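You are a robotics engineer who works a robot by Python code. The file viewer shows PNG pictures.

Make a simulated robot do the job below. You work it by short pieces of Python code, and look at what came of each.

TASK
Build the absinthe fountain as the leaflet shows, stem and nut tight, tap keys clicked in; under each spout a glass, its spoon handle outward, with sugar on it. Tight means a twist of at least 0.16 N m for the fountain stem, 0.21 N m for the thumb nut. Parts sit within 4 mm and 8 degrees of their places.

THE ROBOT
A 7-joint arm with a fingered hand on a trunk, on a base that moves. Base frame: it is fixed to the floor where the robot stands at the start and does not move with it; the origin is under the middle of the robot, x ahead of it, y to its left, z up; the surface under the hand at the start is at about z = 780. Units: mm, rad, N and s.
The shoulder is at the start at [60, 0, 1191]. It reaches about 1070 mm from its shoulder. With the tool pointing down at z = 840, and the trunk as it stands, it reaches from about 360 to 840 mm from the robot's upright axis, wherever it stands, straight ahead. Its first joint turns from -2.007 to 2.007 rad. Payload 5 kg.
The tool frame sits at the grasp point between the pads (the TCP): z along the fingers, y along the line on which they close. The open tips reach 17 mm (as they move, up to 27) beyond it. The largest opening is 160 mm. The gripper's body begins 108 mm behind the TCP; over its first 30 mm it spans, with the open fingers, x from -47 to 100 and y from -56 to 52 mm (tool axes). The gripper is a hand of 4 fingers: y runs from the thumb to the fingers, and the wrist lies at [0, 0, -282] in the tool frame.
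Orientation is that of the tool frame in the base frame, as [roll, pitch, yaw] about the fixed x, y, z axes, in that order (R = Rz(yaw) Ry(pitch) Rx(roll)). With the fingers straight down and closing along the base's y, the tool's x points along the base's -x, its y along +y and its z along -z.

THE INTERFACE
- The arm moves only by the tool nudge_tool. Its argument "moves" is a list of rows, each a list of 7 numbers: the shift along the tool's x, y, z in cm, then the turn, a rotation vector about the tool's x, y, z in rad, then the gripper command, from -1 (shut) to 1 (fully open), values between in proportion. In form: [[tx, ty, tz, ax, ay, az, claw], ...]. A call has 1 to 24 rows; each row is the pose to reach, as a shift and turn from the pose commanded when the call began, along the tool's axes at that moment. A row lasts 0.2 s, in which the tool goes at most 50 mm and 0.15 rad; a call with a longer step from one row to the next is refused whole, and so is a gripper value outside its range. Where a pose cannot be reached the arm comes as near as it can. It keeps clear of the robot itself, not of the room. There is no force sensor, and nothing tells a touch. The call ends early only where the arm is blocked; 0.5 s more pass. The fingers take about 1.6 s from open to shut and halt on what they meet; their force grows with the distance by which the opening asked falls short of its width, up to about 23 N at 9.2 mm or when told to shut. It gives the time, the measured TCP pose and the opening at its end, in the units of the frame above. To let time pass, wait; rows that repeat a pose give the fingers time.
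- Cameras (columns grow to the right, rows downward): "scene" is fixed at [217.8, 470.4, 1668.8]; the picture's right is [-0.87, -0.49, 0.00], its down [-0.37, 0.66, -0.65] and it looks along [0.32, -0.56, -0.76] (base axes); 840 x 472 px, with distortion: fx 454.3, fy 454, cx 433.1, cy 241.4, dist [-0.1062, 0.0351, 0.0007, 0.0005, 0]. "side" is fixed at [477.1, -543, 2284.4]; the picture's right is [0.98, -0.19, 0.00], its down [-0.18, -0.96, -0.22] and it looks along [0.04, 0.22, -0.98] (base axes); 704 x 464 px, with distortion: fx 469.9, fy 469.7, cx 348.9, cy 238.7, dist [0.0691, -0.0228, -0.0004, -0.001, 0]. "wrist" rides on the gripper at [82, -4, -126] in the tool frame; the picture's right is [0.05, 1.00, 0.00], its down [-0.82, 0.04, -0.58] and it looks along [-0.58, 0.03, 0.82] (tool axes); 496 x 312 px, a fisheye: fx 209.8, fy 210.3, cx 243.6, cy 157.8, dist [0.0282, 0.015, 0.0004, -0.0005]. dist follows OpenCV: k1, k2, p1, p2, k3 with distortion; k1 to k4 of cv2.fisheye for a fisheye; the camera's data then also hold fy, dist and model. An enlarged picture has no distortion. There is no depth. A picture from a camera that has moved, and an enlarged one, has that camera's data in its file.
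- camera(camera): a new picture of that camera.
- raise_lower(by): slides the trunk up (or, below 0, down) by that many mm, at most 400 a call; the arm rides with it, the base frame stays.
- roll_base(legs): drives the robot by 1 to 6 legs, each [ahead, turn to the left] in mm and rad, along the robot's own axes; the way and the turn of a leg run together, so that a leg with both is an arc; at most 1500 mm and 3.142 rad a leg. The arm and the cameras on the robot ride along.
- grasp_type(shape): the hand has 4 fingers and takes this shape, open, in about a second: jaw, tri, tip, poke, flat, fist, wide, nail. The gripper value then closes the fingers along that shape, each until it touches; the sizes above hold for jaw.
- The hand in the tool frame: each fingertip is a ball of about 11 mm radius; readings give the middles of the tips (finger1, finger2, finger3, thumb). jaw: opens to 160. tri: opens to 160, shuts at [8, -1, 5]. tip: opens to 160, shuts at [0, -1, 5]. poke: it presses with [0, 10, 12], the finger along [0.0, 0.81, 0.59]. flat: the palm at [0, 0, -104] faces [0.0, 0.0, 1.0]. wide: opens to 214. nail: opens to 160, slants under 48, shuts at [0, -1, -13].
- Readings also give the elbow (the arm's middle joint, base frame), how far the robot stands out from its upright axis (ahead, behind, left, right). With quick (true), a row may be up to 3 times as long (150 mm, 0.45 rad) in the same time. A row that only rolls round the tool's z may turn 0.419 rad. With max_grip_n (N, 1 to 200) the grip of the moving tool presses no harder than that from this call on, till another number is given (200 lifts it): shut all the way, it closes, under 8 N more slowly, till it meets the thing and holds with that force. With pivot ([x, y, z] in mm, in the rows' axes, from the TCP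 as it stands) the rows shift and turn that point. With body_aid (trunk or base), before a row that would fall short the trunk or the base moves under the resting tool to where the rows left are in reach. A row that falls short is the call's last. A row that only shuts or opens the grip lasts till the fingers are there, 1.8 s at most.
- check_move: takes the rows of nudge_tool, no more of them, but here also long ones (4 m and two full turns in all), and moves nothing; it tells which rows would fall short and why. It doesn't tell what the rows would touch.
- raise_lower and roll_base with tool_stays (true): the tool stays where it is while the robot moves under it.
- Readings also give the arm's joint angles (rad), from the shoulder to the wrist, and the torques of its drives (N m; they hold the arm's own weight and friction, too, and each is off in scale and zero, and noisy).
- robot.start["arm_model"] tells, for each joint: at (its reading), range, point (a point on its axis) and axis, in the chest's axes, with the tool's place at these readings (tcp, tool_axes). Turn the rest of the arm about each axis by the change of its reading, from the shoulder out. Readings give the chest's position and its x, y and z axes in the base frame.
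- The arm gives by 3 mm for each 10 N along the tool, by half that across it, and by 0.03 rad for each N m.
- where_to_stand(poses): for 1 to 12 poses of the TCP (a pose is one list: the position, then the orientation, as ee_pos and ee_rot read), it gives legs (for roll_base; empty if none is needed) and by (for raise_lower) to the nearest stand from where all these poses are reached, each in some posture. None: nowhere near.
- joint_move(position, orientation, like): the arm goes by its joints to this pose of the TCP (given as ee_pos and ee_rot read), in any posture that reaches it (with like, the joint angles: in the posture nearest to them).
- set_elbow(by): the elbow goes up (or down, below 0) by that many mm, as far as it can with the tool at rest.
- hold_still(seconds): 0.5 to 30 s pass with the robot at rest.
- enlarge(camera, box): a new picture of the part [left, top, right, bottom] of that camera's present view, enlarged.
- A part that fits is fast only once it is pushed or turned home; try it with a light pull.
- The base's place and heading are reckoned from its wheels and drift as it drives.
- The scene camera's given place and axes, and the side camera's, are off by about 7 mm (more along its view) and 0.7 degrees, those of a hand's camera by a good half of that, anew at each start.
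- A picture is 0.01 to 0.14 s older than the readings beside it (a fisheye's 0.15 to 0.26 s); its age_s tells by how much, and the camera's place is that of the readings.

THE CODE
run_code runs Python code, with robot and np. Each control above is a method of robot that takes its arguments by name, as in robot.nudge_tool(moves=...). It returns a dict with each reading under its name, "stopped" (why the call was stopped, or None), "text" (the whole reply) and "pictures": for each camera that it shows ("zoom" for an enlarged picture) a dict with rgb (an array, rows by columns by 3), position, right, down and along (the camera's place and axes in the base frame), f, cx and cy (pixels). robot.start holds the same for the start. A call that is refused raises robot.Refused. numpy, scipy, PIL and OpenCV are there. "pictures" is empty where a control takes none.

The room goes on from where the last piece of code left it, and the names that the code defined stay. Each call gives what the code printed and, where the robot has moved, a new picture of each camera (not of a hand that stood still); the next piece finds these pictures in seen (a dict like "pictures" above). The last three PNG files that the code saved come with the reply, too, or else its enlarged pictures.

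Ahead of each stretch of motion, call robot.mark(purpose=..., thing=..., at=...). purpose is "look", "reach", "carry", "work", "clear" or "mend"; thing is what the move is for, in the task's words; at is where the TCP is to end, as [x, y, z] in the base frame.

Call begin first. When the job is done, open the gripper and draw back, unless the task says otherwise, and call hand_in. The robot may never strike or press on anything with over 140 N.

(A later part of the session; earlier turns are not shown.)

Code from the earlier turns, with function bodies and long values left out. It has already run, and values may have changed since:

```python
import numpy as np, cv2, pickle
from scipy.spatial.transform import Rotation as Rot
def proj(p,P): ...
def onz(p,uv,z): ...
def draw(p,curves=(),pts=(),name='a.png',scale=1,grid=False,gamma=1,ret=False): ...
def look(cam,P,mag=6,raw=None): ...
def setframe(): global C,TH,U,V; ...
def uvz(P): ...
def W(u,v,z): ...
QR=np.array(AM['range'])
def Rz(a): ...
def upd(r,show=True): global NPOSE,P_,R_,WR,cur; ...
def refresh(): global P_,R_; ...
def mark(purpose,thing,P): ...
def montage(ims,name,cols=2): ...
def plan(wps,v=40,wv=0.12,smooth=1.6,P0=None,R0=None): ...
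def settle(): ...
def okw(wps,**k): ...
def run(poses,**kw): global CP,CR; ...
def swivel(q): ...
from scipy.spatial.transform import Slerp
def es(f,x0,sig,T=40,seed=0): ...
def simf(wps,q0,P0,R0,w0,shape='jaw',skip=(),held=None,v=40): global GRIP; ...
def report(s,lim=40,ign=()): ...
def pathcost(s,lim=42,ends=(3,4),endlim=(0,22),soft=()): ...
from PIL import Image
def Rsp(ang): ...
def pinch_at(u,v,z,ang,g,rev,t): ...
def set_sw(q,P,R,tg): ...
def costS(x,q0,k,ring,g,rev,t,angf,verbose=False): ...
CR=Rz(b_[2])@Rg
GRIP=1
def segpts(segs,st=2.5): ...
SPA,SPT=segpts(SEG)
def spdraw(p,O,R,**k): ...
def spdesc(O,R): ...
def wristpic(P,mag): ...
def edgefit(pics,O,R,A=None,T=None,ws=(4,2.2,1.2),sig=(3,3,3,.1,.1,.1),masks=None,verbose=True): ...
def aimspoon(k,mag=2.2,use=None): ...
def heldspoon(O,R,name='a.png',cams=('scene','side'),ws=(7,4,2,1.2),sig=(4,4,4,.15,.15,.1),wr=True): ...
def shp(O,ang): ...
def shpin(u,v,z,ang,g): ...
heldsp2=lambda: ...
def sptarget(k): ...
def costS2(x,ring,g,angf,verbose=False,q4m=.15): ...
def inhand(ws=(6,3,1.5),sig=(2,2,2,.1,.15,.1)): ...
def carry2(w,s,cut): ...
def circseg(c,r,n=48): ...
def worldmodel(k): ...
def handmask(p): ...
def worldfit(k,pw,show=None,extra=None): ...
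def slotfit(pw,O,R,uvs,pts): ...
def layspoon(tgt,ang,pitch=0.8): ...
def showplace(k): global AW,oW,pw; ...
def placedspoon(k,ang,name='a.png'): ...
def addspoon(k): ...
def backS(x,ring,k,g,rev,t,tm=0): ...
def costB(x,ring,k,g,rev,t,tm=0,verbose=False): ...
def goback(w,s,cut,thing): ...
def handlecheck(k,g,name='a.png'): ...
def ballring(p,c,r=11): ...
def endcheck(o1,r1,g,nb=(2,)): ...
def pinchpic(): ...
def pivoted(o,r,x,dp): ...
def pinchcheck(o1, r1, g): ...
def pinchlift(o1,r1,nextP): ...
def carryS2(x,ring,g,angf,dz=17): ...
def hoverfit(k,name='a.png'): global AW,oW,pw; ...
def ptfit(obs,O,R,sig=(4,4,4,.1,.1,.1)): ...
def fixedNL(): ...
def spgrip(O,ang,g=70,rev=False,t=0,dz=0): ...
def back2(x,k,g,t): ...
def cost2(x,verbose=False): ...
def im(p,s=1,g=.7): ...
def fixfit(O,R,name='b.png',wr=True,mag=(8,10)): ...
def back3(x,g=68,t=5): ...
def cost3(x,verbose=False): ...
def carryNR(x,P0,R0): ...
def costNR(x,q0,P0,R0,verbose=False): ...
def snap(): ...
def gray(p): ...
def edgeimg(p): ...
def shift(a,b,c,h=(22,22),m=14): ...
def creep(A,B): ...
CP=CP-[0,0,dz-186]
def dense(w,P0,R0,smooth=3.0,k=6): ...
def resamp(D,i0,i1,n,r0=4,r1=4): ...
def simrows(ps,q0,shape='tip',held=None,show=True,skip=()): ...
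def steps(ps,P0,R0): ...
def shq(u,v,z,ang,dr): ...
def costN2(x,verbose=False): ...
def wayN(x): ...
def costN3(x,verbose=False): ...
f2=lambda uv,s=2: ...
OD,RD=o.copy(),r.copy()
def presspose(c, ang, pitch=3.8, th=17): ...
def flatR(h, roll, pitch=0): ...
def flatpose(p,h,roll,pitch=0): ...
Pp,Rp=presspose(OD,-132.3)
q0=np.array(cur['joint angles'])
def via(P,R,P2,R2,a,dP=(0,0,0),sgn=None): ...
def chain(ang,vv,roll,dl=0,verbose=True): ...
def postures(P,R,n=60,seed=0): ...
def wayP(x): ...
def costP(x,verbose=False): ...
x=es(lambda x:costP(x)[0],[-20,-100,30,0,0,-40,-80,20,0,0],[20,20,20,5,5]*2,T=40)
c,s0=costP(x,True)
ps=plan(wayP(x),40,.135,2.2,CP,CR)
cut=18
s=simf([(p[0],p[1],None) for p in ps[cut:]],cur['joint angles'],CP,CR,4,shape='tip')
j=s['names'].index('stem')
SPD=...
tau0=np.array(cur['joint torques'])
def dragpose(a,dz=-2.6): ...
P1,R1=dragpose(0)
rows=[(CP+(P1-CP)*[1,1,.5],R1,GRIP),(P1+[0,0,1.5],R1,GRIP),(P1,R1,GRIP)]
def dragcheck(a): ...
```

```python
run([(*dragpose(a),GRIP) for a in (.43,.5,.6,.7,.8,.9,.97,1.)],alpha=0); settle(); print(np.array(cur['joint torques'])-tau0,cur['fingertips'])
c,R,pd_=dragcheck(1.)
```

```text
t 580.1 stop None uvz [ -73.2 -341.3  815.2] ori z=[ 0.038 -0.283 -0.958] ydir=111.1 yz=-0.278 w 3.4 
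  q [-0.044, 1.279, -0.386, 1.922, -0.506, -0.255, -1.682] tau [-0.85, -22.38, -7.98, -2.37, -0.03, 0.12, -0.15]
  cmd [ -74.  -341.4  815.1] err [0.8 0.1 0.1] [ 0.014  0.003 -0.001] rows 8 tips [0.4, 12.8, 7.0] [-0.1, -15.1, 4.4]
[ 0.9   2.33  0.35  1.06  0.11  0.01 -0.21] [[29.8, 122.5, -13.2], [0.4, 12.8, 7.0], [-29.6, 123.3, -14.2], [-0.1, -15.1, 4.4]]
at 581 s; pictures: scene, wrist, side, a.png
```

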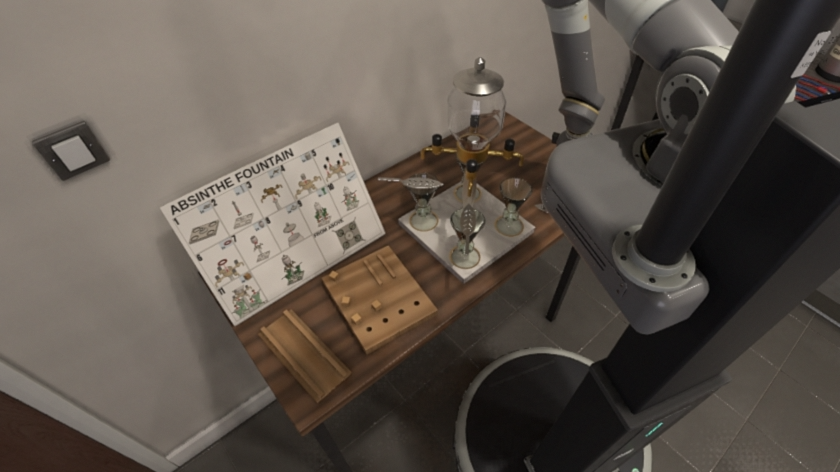

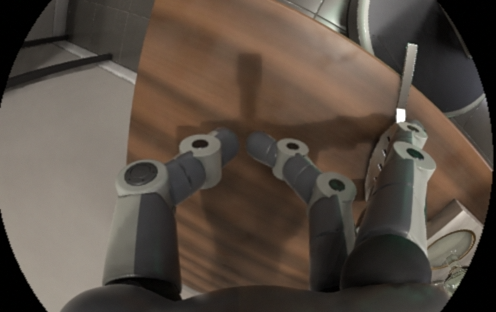

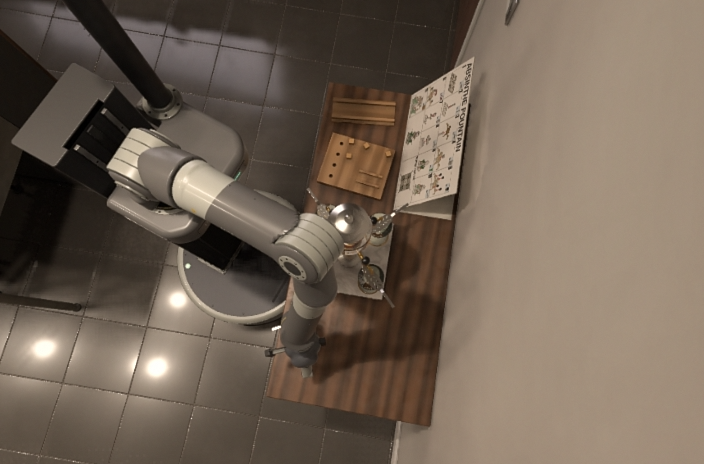

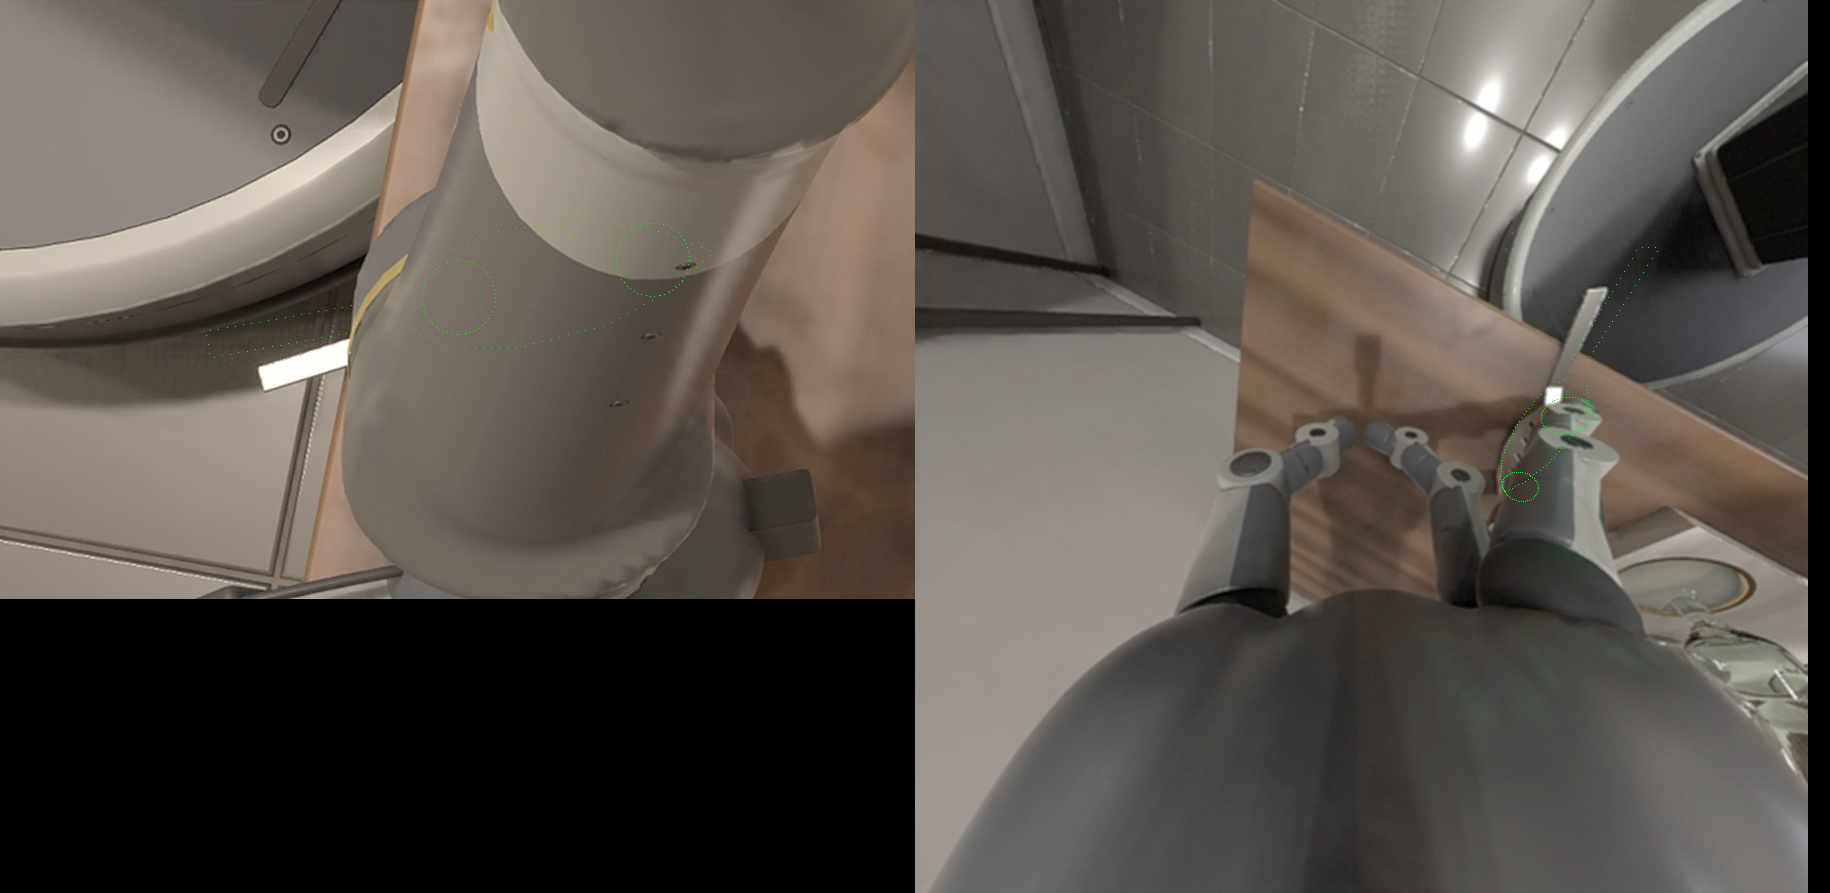

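```python
pw=wristpic(c+R[:,0]*50,3.5); ps_=look('scene',c,9); pd_=look('side',c+R[:,0]*70,12)
Image.fromarray(im(pw,2.4)).save('a.png'); Image.fromarray(im(pd_,1.6)).save('b.png'); Image.fromarray(im(ps_,1.6)).save('c.png')
```

```text
at 581 s; pictures: a.png, b.png, c.png
```

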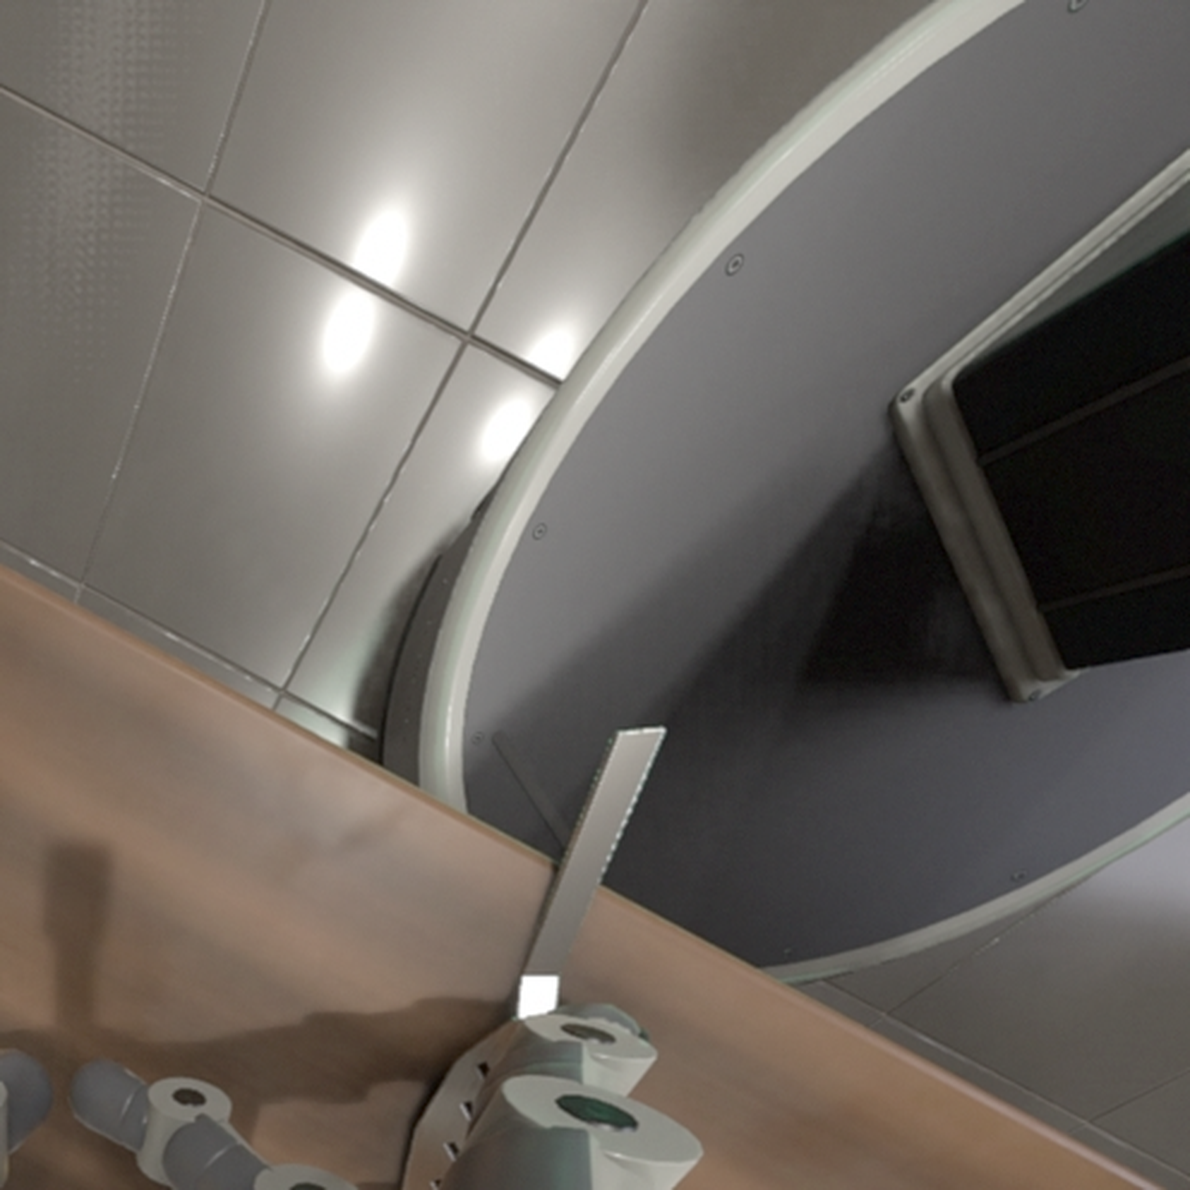

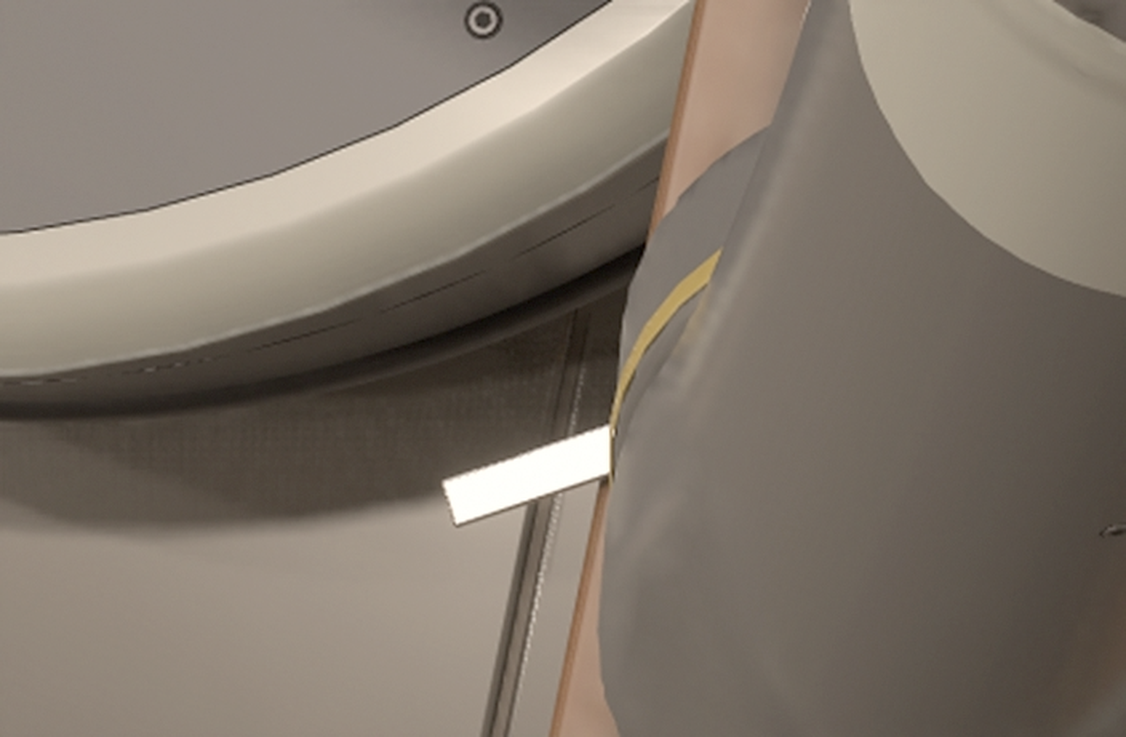

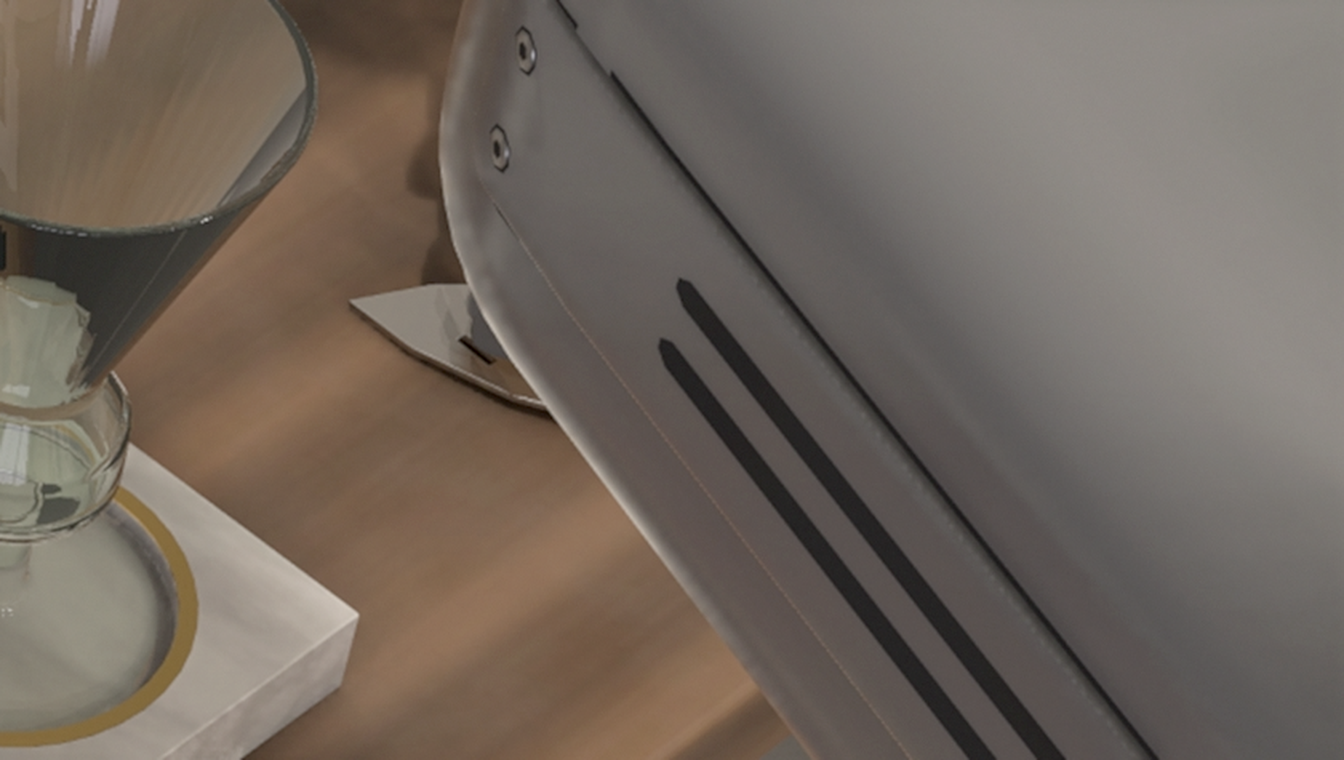

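```python
obs=[(pd_,(106.1,-4,-7),f2((442,481),1.6)),(pd_,(106.1,4,-7),f2((456,526),1.6)),(ps_,(-49.7,0,0),f2((349,301),1.6)),(ps_,(-23.4,-6,0),f2((476,349),1.6)),
     (pw,(106.1,4,-7),f2((617,733),2.4)),(pw,(106.1,-4,-7),f2((665,727),2.4))]
o,r=ptfit(obs,c+R[:,0]*-15,Rz(np.radians(6))@R,sig=(20,20,1.,.2,.01,.3)); print(spdesc(o,r))
print('tip',uvz(o+r@[-49.7,0,0]).round(1),'bend',uvz(o+r@[55.5,0,-7]).round(1),'end',uvz(o+r@[106.1,0,-7]).round(1))
tips=[P_+R_@np.array(cur['fingertips'][i]) for i in (0,2)]; print([(r.T@(t-o)).round(1) for t in tips])
print((proj(pw,o+np.array([[55.5,4,-7],[55.5,-4,-7]])@r.T)*2.4).round(0))
```

```text
res px [ 0.8 -1.6  0.4 -0.1 -2.2 -0.9 -1.4 -0.  -1.5 -4.4 -1.6 -4. ]
O [-103.9 -225.   784.6] head -151.9 pitch(handle up) 5.2 roll 5.2
tip [ -60.2 -201.7  780.1] bend [-152.9 -251.8  782.7] end [-197.4 -275.5  787.2]
[array([41.8, -6.1,  9.5]), array([-17.2,   1.4,  10.8])]
[[515. 971.]
 [551. 970.]]
at 581 s; pictures: none, as the robot has not moved
```

```python
O0=o*[1,1,0]+[0,0,784.3]; A0=-152.; dA=Rsp(np.radians(A0))
def dp2(s_,dz=-3.2,pitch=4.2,xc=-3,da=0):
    return presspose(O0+dA[:,0]*(s_+xc)+dA[:,1]*-1.2+[0,0,dz+xc*.07],A0+da,pitch)
Pa,Ra=dp2(0); mark('mend','spoon',dp2(24)[0])
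sl=Slerp([0,1],Rot.from_matrix([CR,Ra]))
rows=[(CP+[0,0,4],CR,GRIP),(CP+(Pa-CP)*.15+[0,0,8],sl(.15).as_matrix(),GRIP),(CP+(Pa-CP)*.6+[0,0,9],sl(.6).as_matrix(),GRIP),(Pa+[0,0,8],Ra,GRIP),(Pa+[0,0,3.5],Ra,GRIP),(Pa,Ra,GRIP),(Pa,Ra,GRIP)]
rows+=[(*dp2(s_),GRIP) for s_ in (2,7,13,19,23,24)]
run(rows,alpha=0); settle(); print(np.array(cur['joint torques'])-tau0,cur['fingertips'])
def dragcheck2(c,R):
    global pd_,ps_,pw
    tips=[P_+R_@np.array(cur['fingertips'][i]) for i in (0,2)]
    pd_=look('side',c+R[:,0]*60,10); pw=wristpic(c+R[:,0]*40,2.6); ps_=look('scene',c-R[:,0]*30,9)
    montage([draw(p,[c+SPD@R.T]+[ballring(p,t) for t in tips],ret=True,gamma=.7,scale=s_) for p,s_ in ((pd_,1.3),(ps_,1.1),(pw,1.8))],'a.png',2)
Rn_=dA@Rot.from_rotvec([0,-np.radians(4.2),0]).as_matrix()
dragcheck2(O0+dA[:,0]*24,Rn_)
```

```text
t 583.9 stop None uvz [ -62.3 -342.9  815.9] ori z=[ 0.073 -0.283 -0.956] ydir=119.1 yz=-0.284 w 3.4 
  q [-0.073, 1.293, -0.419, 1.915, -0.546, -0.312, -1.719] tau [-0.82, -23.33, -8.24, -1.92, -0.2, 0.07, -0.15]
  cmd [ -62.8 -341.6  814.4] err [ 0.6 -1.3  1.5] [ 0.008  0.002 -0.002] rows 13 tips [0.4, 12.8, 7.0] [-0.1, -15.1, 4.4]
[-0.17  2.56 -0.17  1.7  -0.02  0.13 -0.14] [[30.8, 124.2, -14.0], [0.4, 12.8, 7.0], [-30.0, 125.2, -15.2], [-0.1, -15.1, 4.4]]
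at 584 s; pictures: scene, wrist, side, a.png
```

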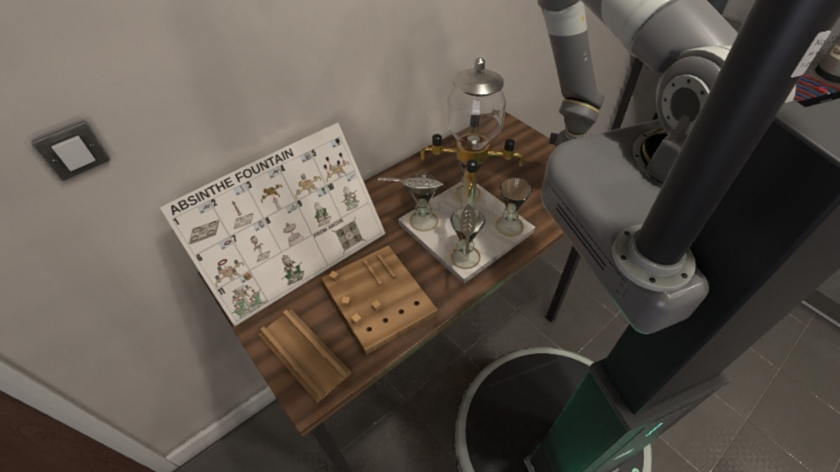

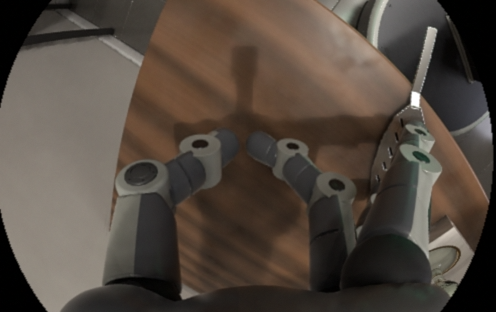

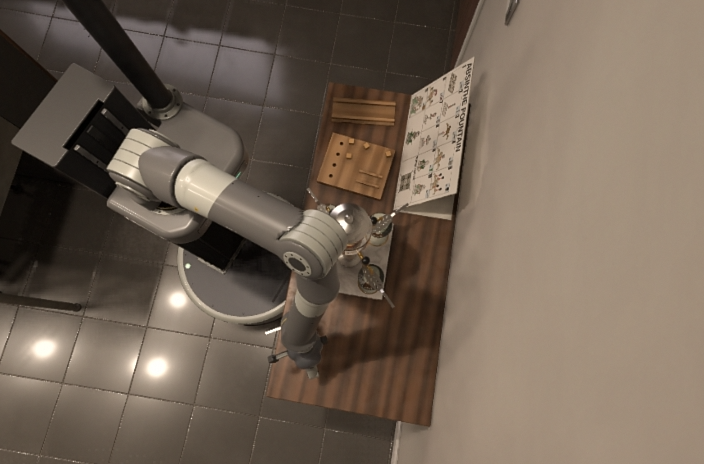

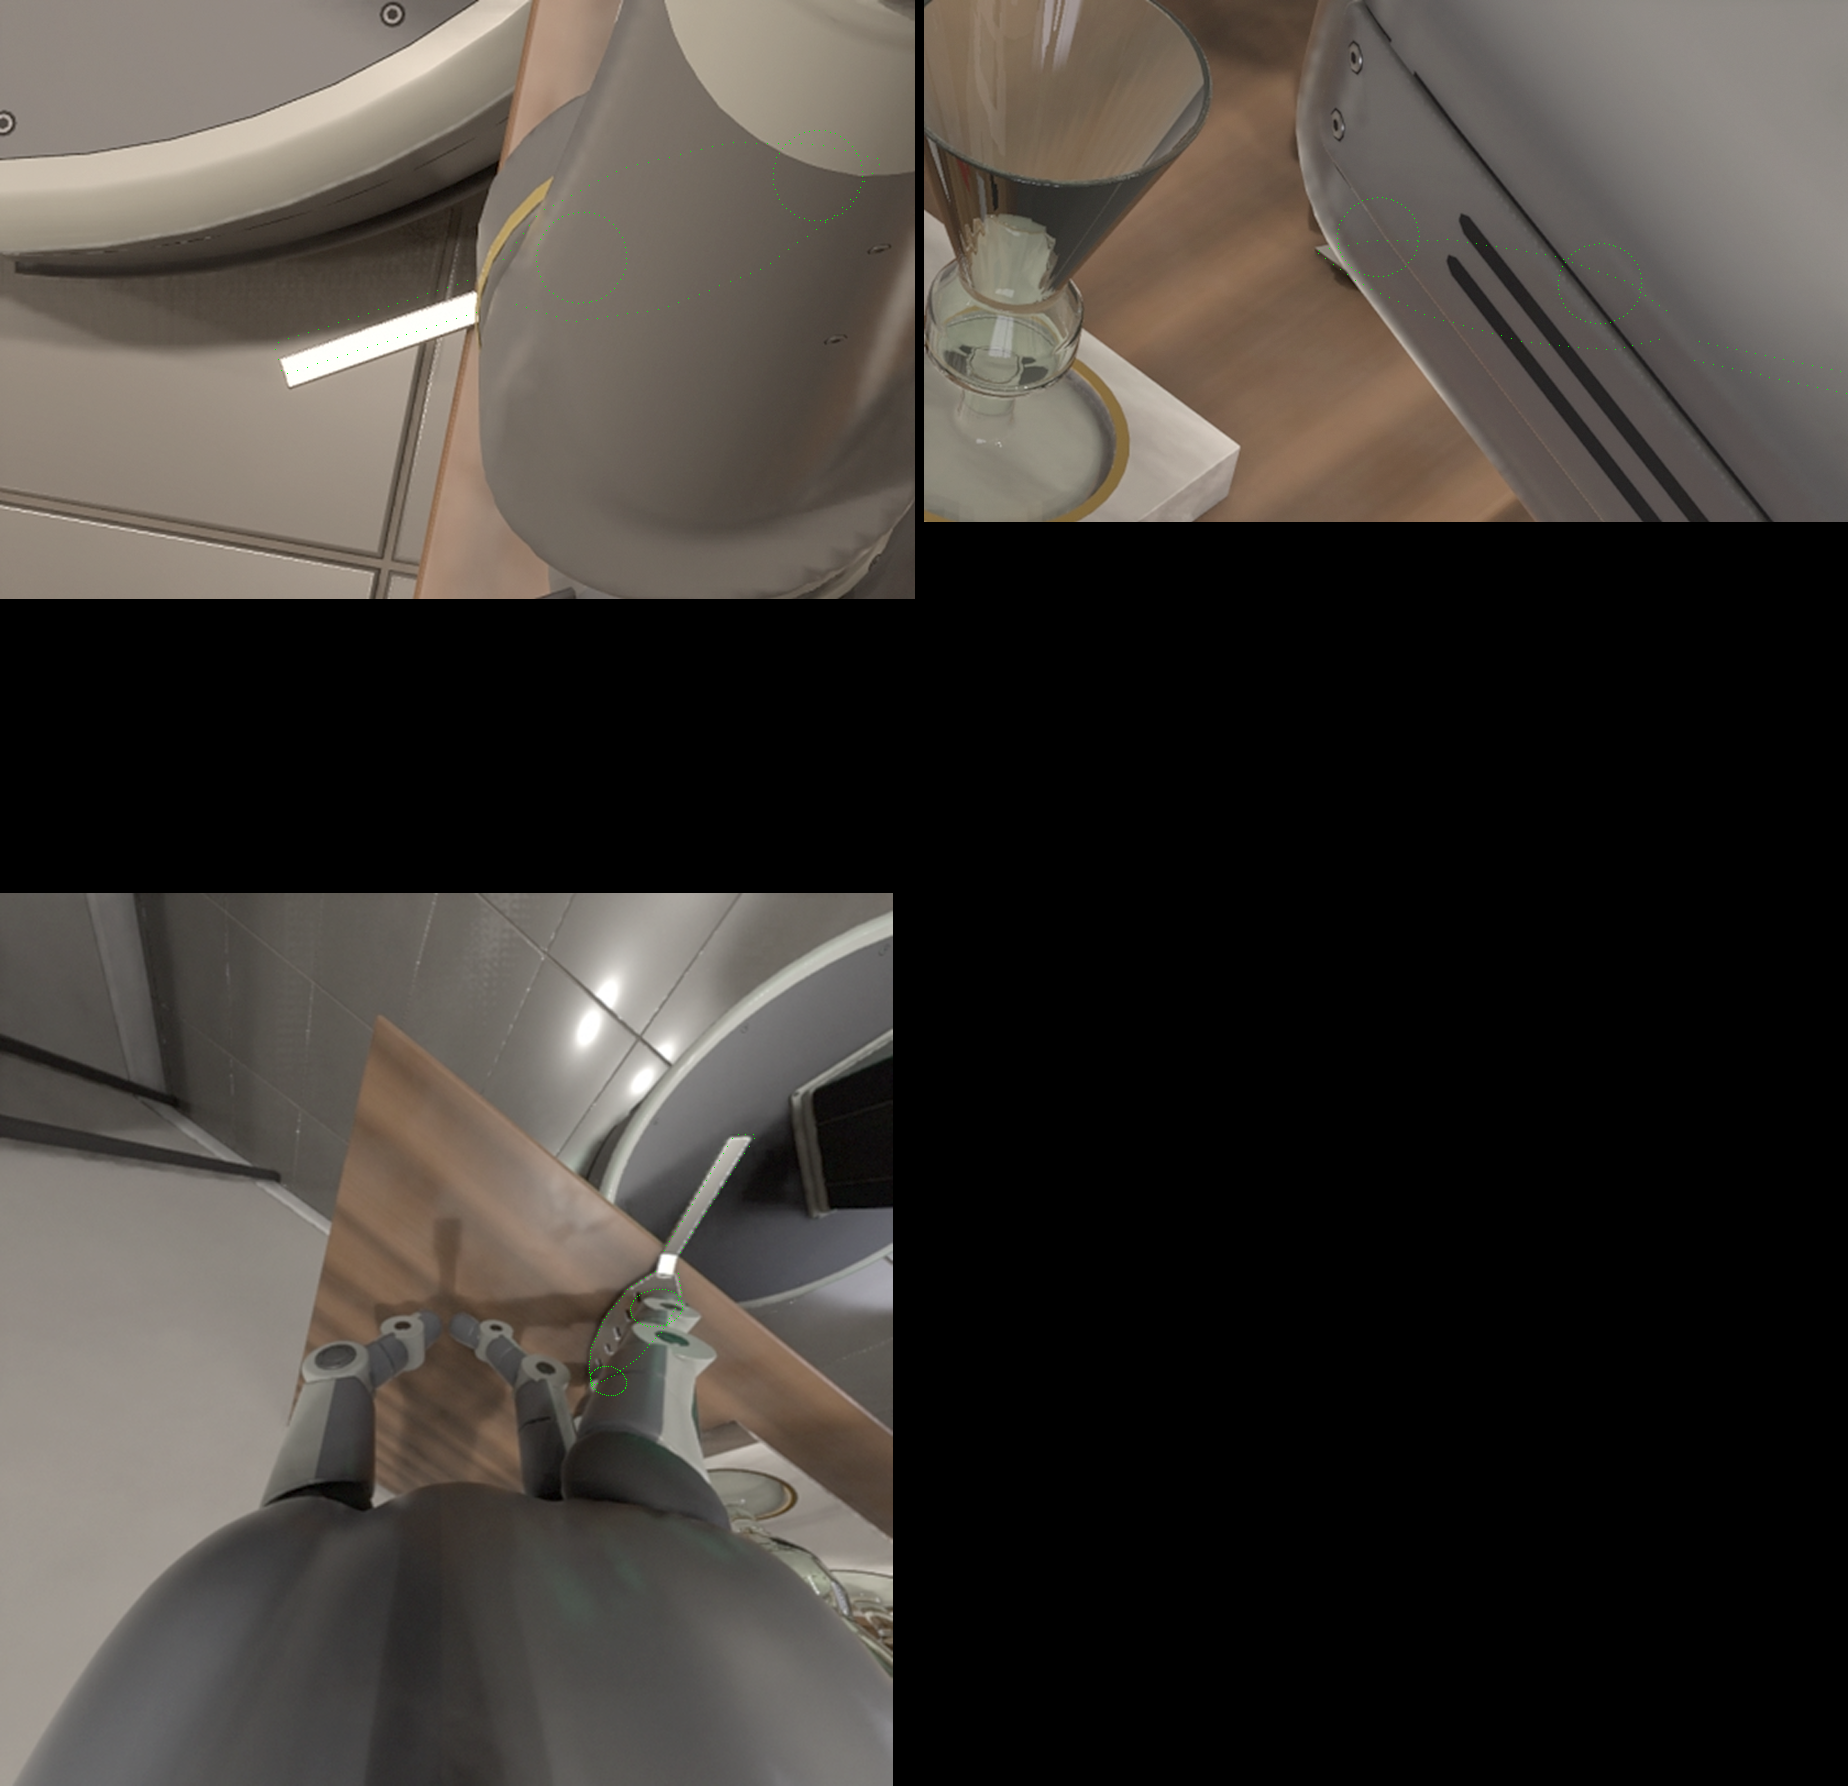

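```python
rows=[]
for s_,f in ((26,.08),(30,.38),(34,.7),(38,.97),(40.5,1),(41.5,1)):
    rows.append((*dp2(s_,dz=-3.0-3.0*f,pitch=4.2*(1-f)),GRIP))
run(rows,alpha=0); settle(); print(np.array(cur['joint torques'])-tau0,cur['fingertips'])
Oe=O0*[1,1,0]+dA[:,0]*41.5+dA[:,1]*2+[0,0,781.2]
dragcheck2(Oe,dA)
Image.fromarray(im(wristpic(Oe+dA[:,0]*45,5),2.2)).save('b.png')
```

```text
t 586.1 stop None uvz [ -79.7 -351.7  813.4] ori z=[ 0.133 -0.249 -0.959] ydir=118.1 yz=-0.282 w 3.4 
  q [0.007, 1.288, -0.415, 1.955, -0.52, -0.445, -1.747] tau [-2.31, -22.13, -7.68, -1.33, -0.03, -0.18, -0.15]
  cmd [ -80.5 -351.   811.7] err [ 0.8 -0.7  1.7] [0.01  0.005 0.002] rows 6 tips [0.4, 12.8, 7.0] [-0.1, -15.1, 4.4]
[-0.43  3.2   0.43  2.03  0.33 -0.12 -0.1 ] [[30.6, 122.6, -14.1], [0.4, 12.8, 7.0], [-30.0, 125.2, -15.2], [-0.1, -15.1, 4.4]]
at 587 s; pictures: scene, wrist, side, a.png, b.png
```

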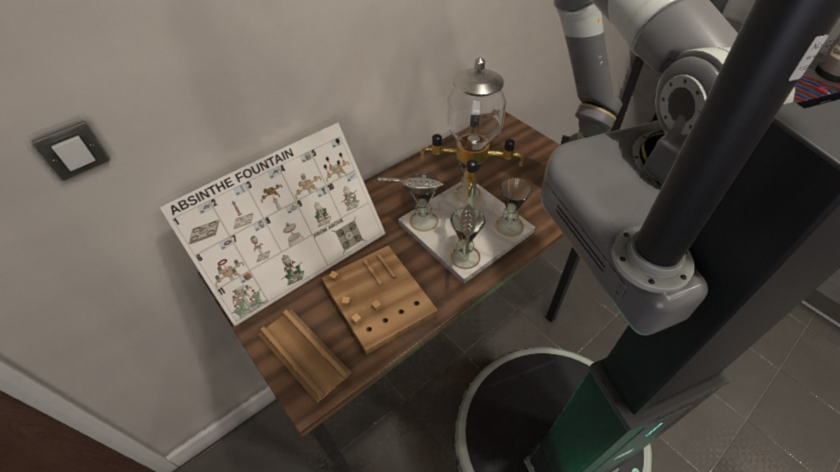

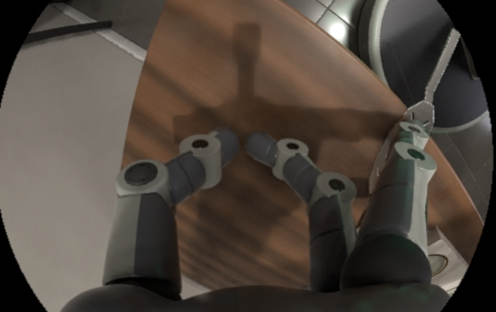

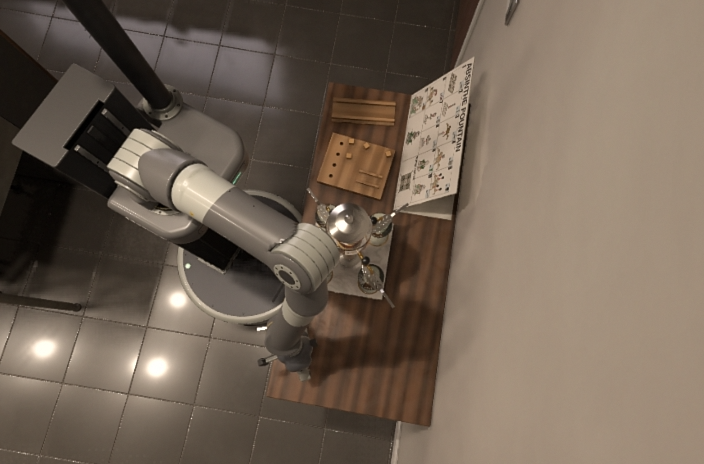

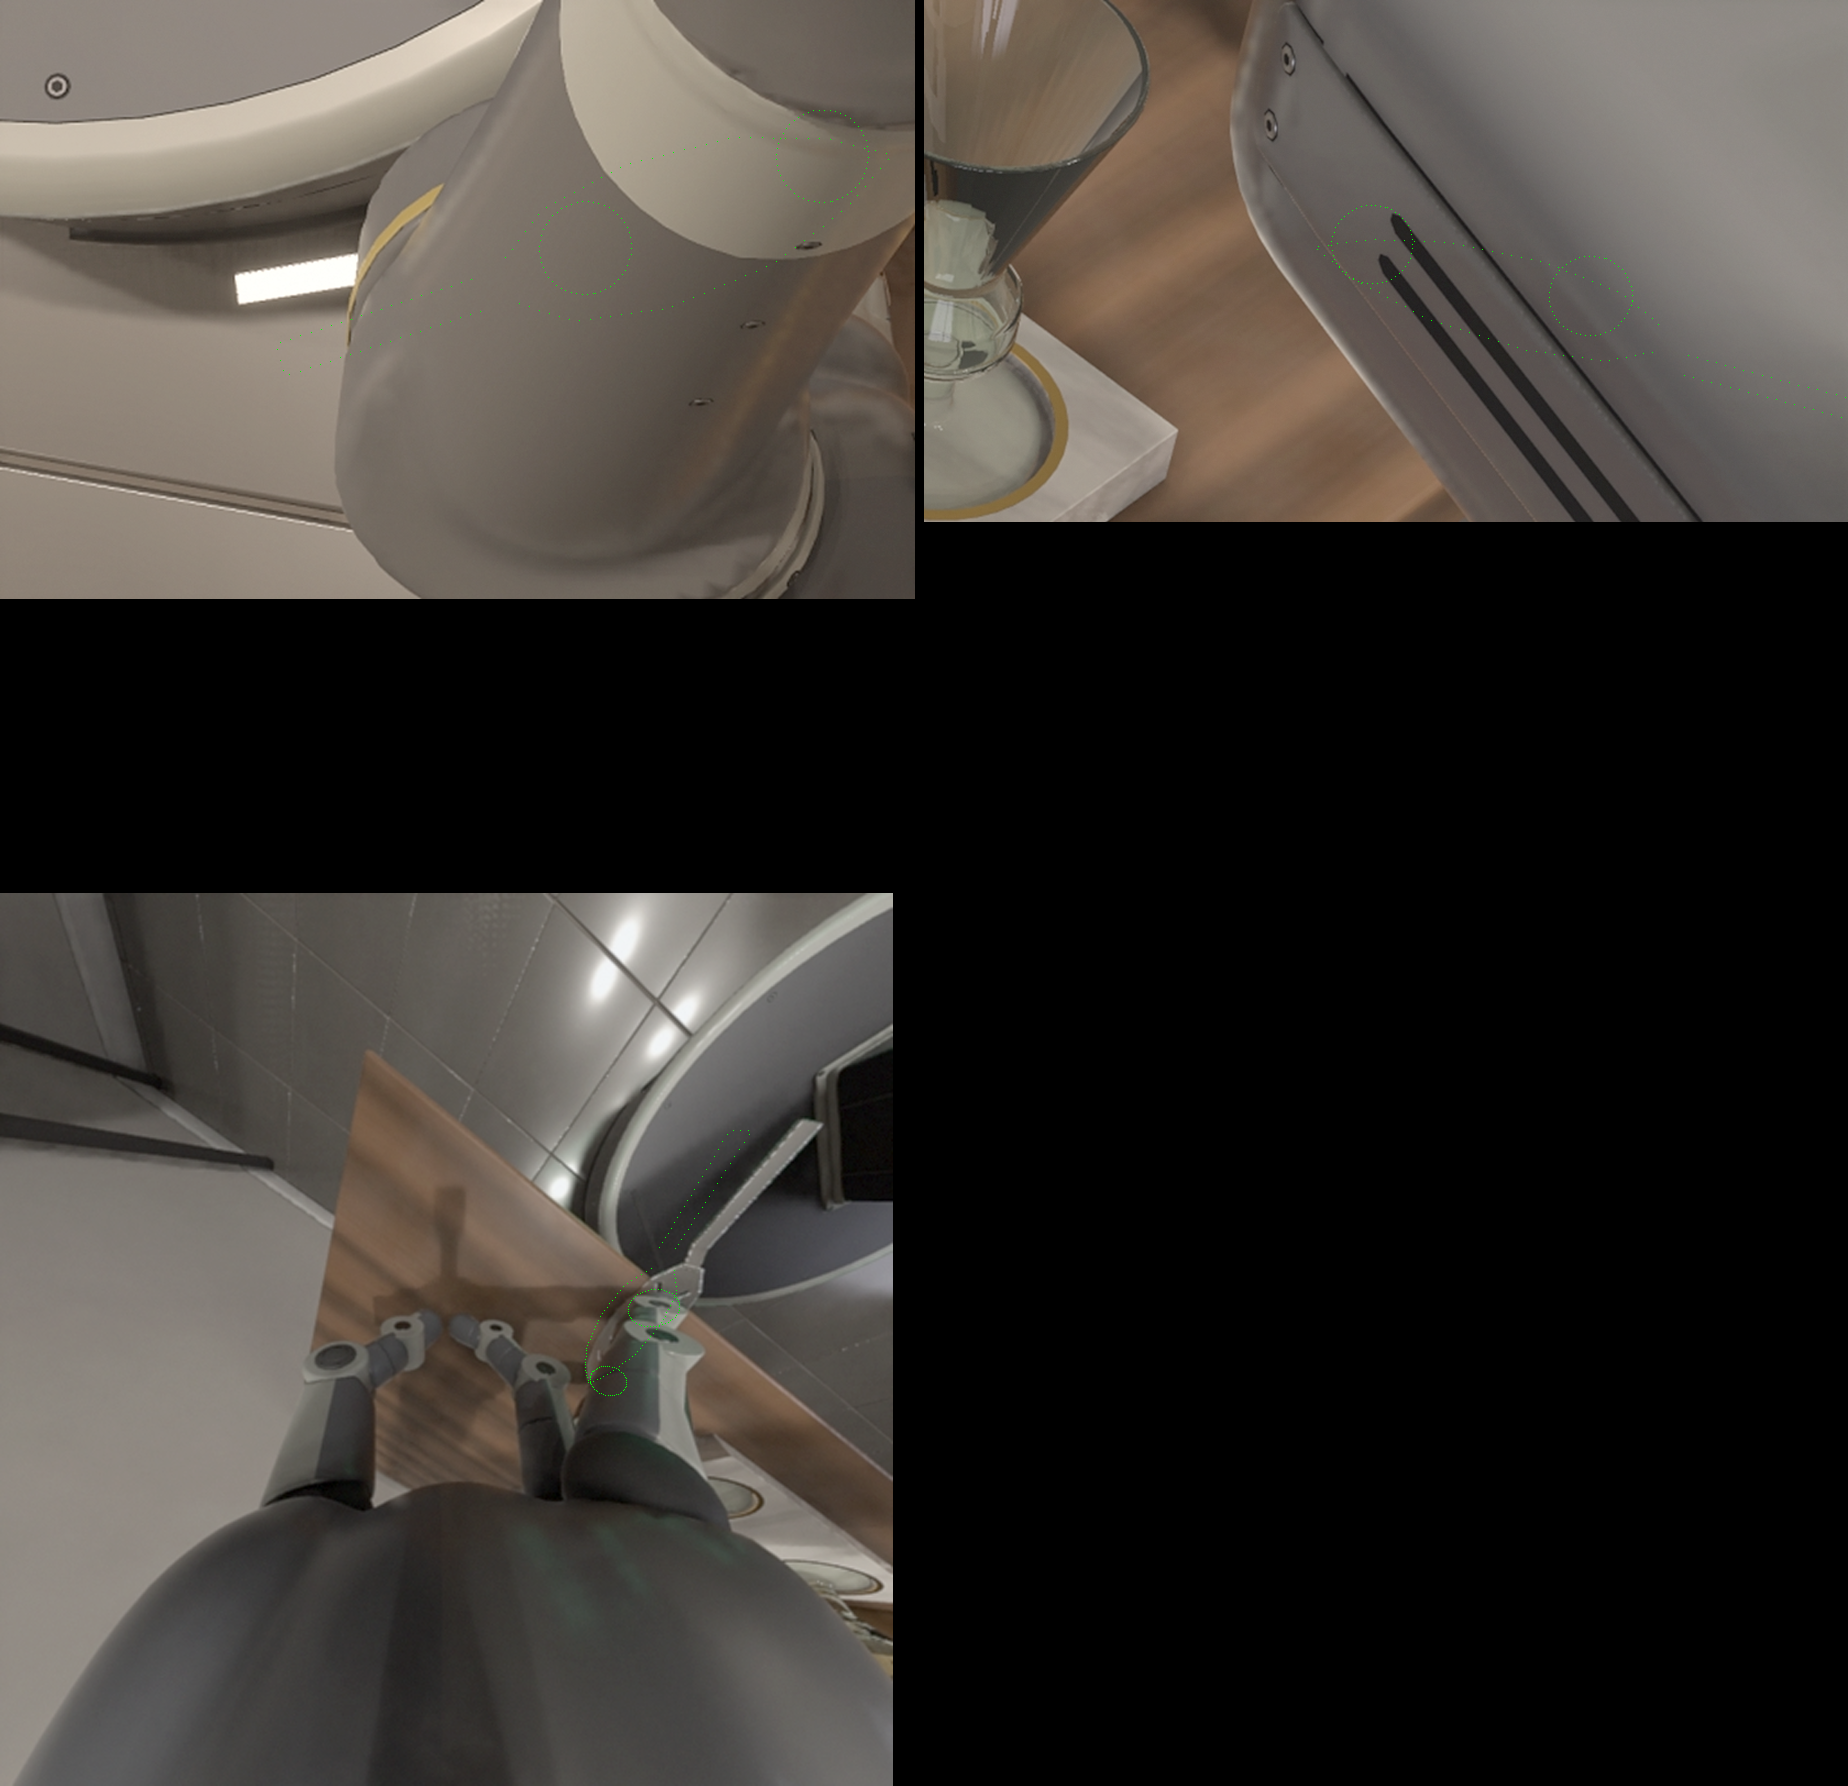

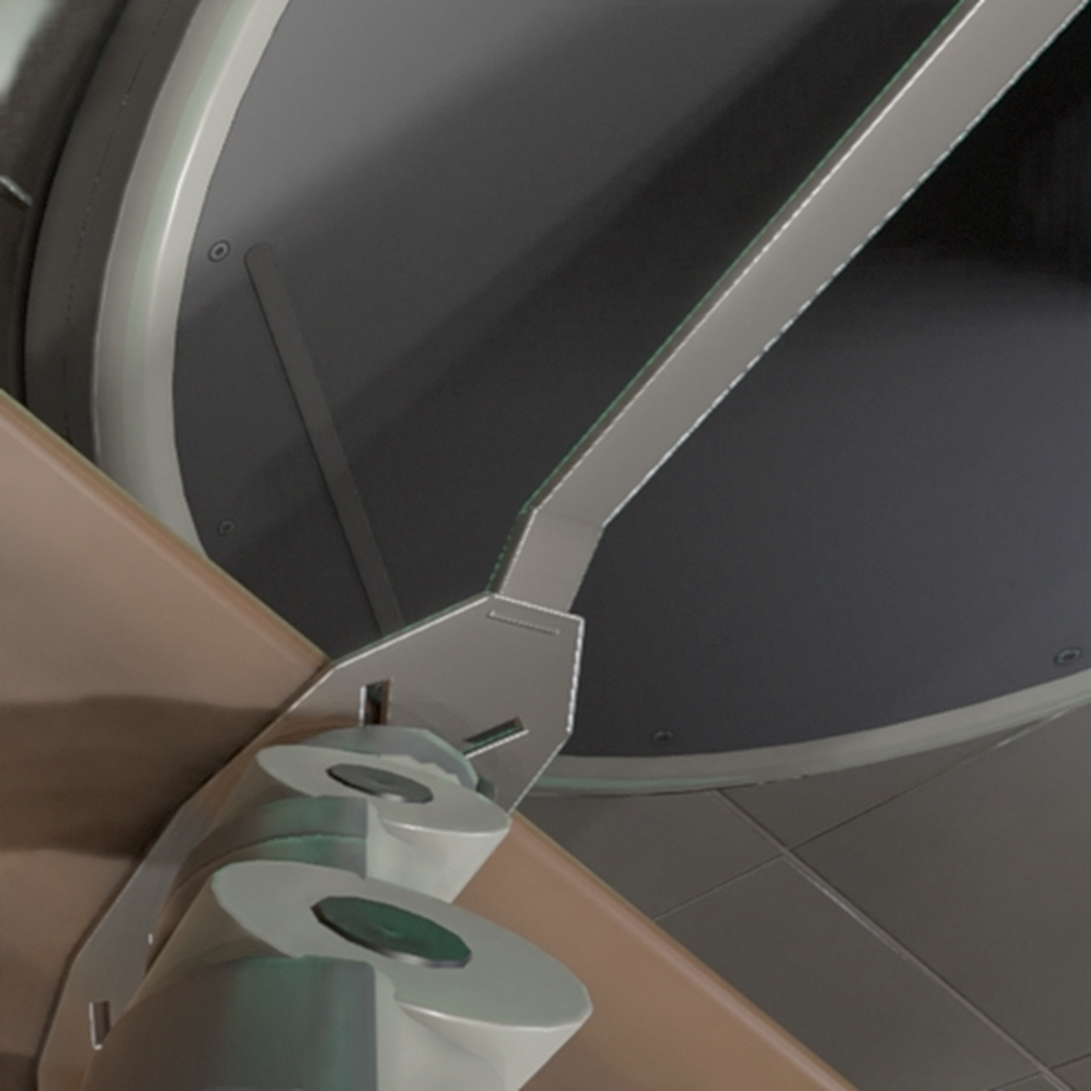

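```python
pw=wristpic(Oe+dA[:,0]*45,5)
print(SPA[36:46].round(1).tolist())
obs=[(pd_,(106.1,-4,-7),f2((235,275),1.3)),(pd_,(106.1,4,-7),f2((239,304),1.3)),
     (pw,(55.5,4,-7),f2((536,510),2.2)),(pw,(55.5,-4,-7),f2((606,525),2.2)),(pw,(34.6,14,0),f2((333,670),2.2)),(pw,(34.6,-14,0),f2((570,732),2.2))]
o,r=ptfit(obs,Oe+dA[:,0]*8,Rsp(np.radians(-162)),sig=(20,20,.5,.003,.003,.3)); print(spdesc(o,r))
SPTD=SPT*[1,1,-1]
pw2=wristpic(o+r[:,0]*55,3.2)
ow,rw=edgefit([pw2],o,r,SPD,SPTD,ws=(4,2.5,1.5),sig=(3,3,1,.003,.003,.05),masks=[lambda A,uv:(A[:,0]>28)|((A[:,1]>0)&(A[:,0]>-15))]); print('wrist',spdesc(ow,rw))
for oo,rr in ((o,r),(ow,rw)):
    a=uvz(oo); d_=Rz(-TH)@rr[:,0]; print('edge crosses at x=%.1f'%((-175-a[0])/d_[0]))
print('edge from wrist',[uvz(onz(pw,f2(uv,2.2),780)).round(1) for uv in ((0,390),(205,557),(327,657),(520,815),(850,1090))])
tips=[P_+R_@np.array(cur['fingertips'][i]) for i in (0,2)]; print([(rw.T@(t-ow)).round(1) for t in tips])
Image.fromarray(draw(pw2,[ow+SPD@rw.T],ret=True,gamma=.7,scale=2)).save('a.png')
```

```text
[[42.2, 8.8, 0.0], [44.2, 7.2, 0.0], [46.3, 5.8, 0.0], [-48.5, -0.7, 0.0], [-46.2, -2.2, 0.0], [-43.8, -3.7, 0.0], [-41.4, -5.1, 0.0], [-39.0, -6.6, 0.0], [-36.7, -8.1, 0.0], [-34.2, -9.2, 0.0]]
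res px [ 4.  -3.4  4.7 -0.3 -2.7 -3.1 -0.9 -2.1  1.  -1.1  2.8 -1.4]
O [-146.  -243.2  783.3] head -159.3 pitch(handle up) 0.4 roll -0.0
dx [ 0.23  0.65 -0.4 ] drot [-0.   0.  -1.2] n [76] inl 0.82
wrist O [-146.  -243.8  782.9] head -160.5 pitch(handle up) 0.4 roll -0.0
edge crosses at x=31.0
edge crosses at x=30.8
edge from wrist [array([-173.9, -324. ,  780. ]), array([-173.9, -289.7,  780. ]), array([-173.9, -268.2,  780. ]), array([-173.8, -232.8,  780. ]), array([-173.3, -166.5,  780. ])]
[array([20.8,  7.1,  8.4]), array([-38.7,  -4.9,   9.2])]
at 587 s; pictures: a.png
```

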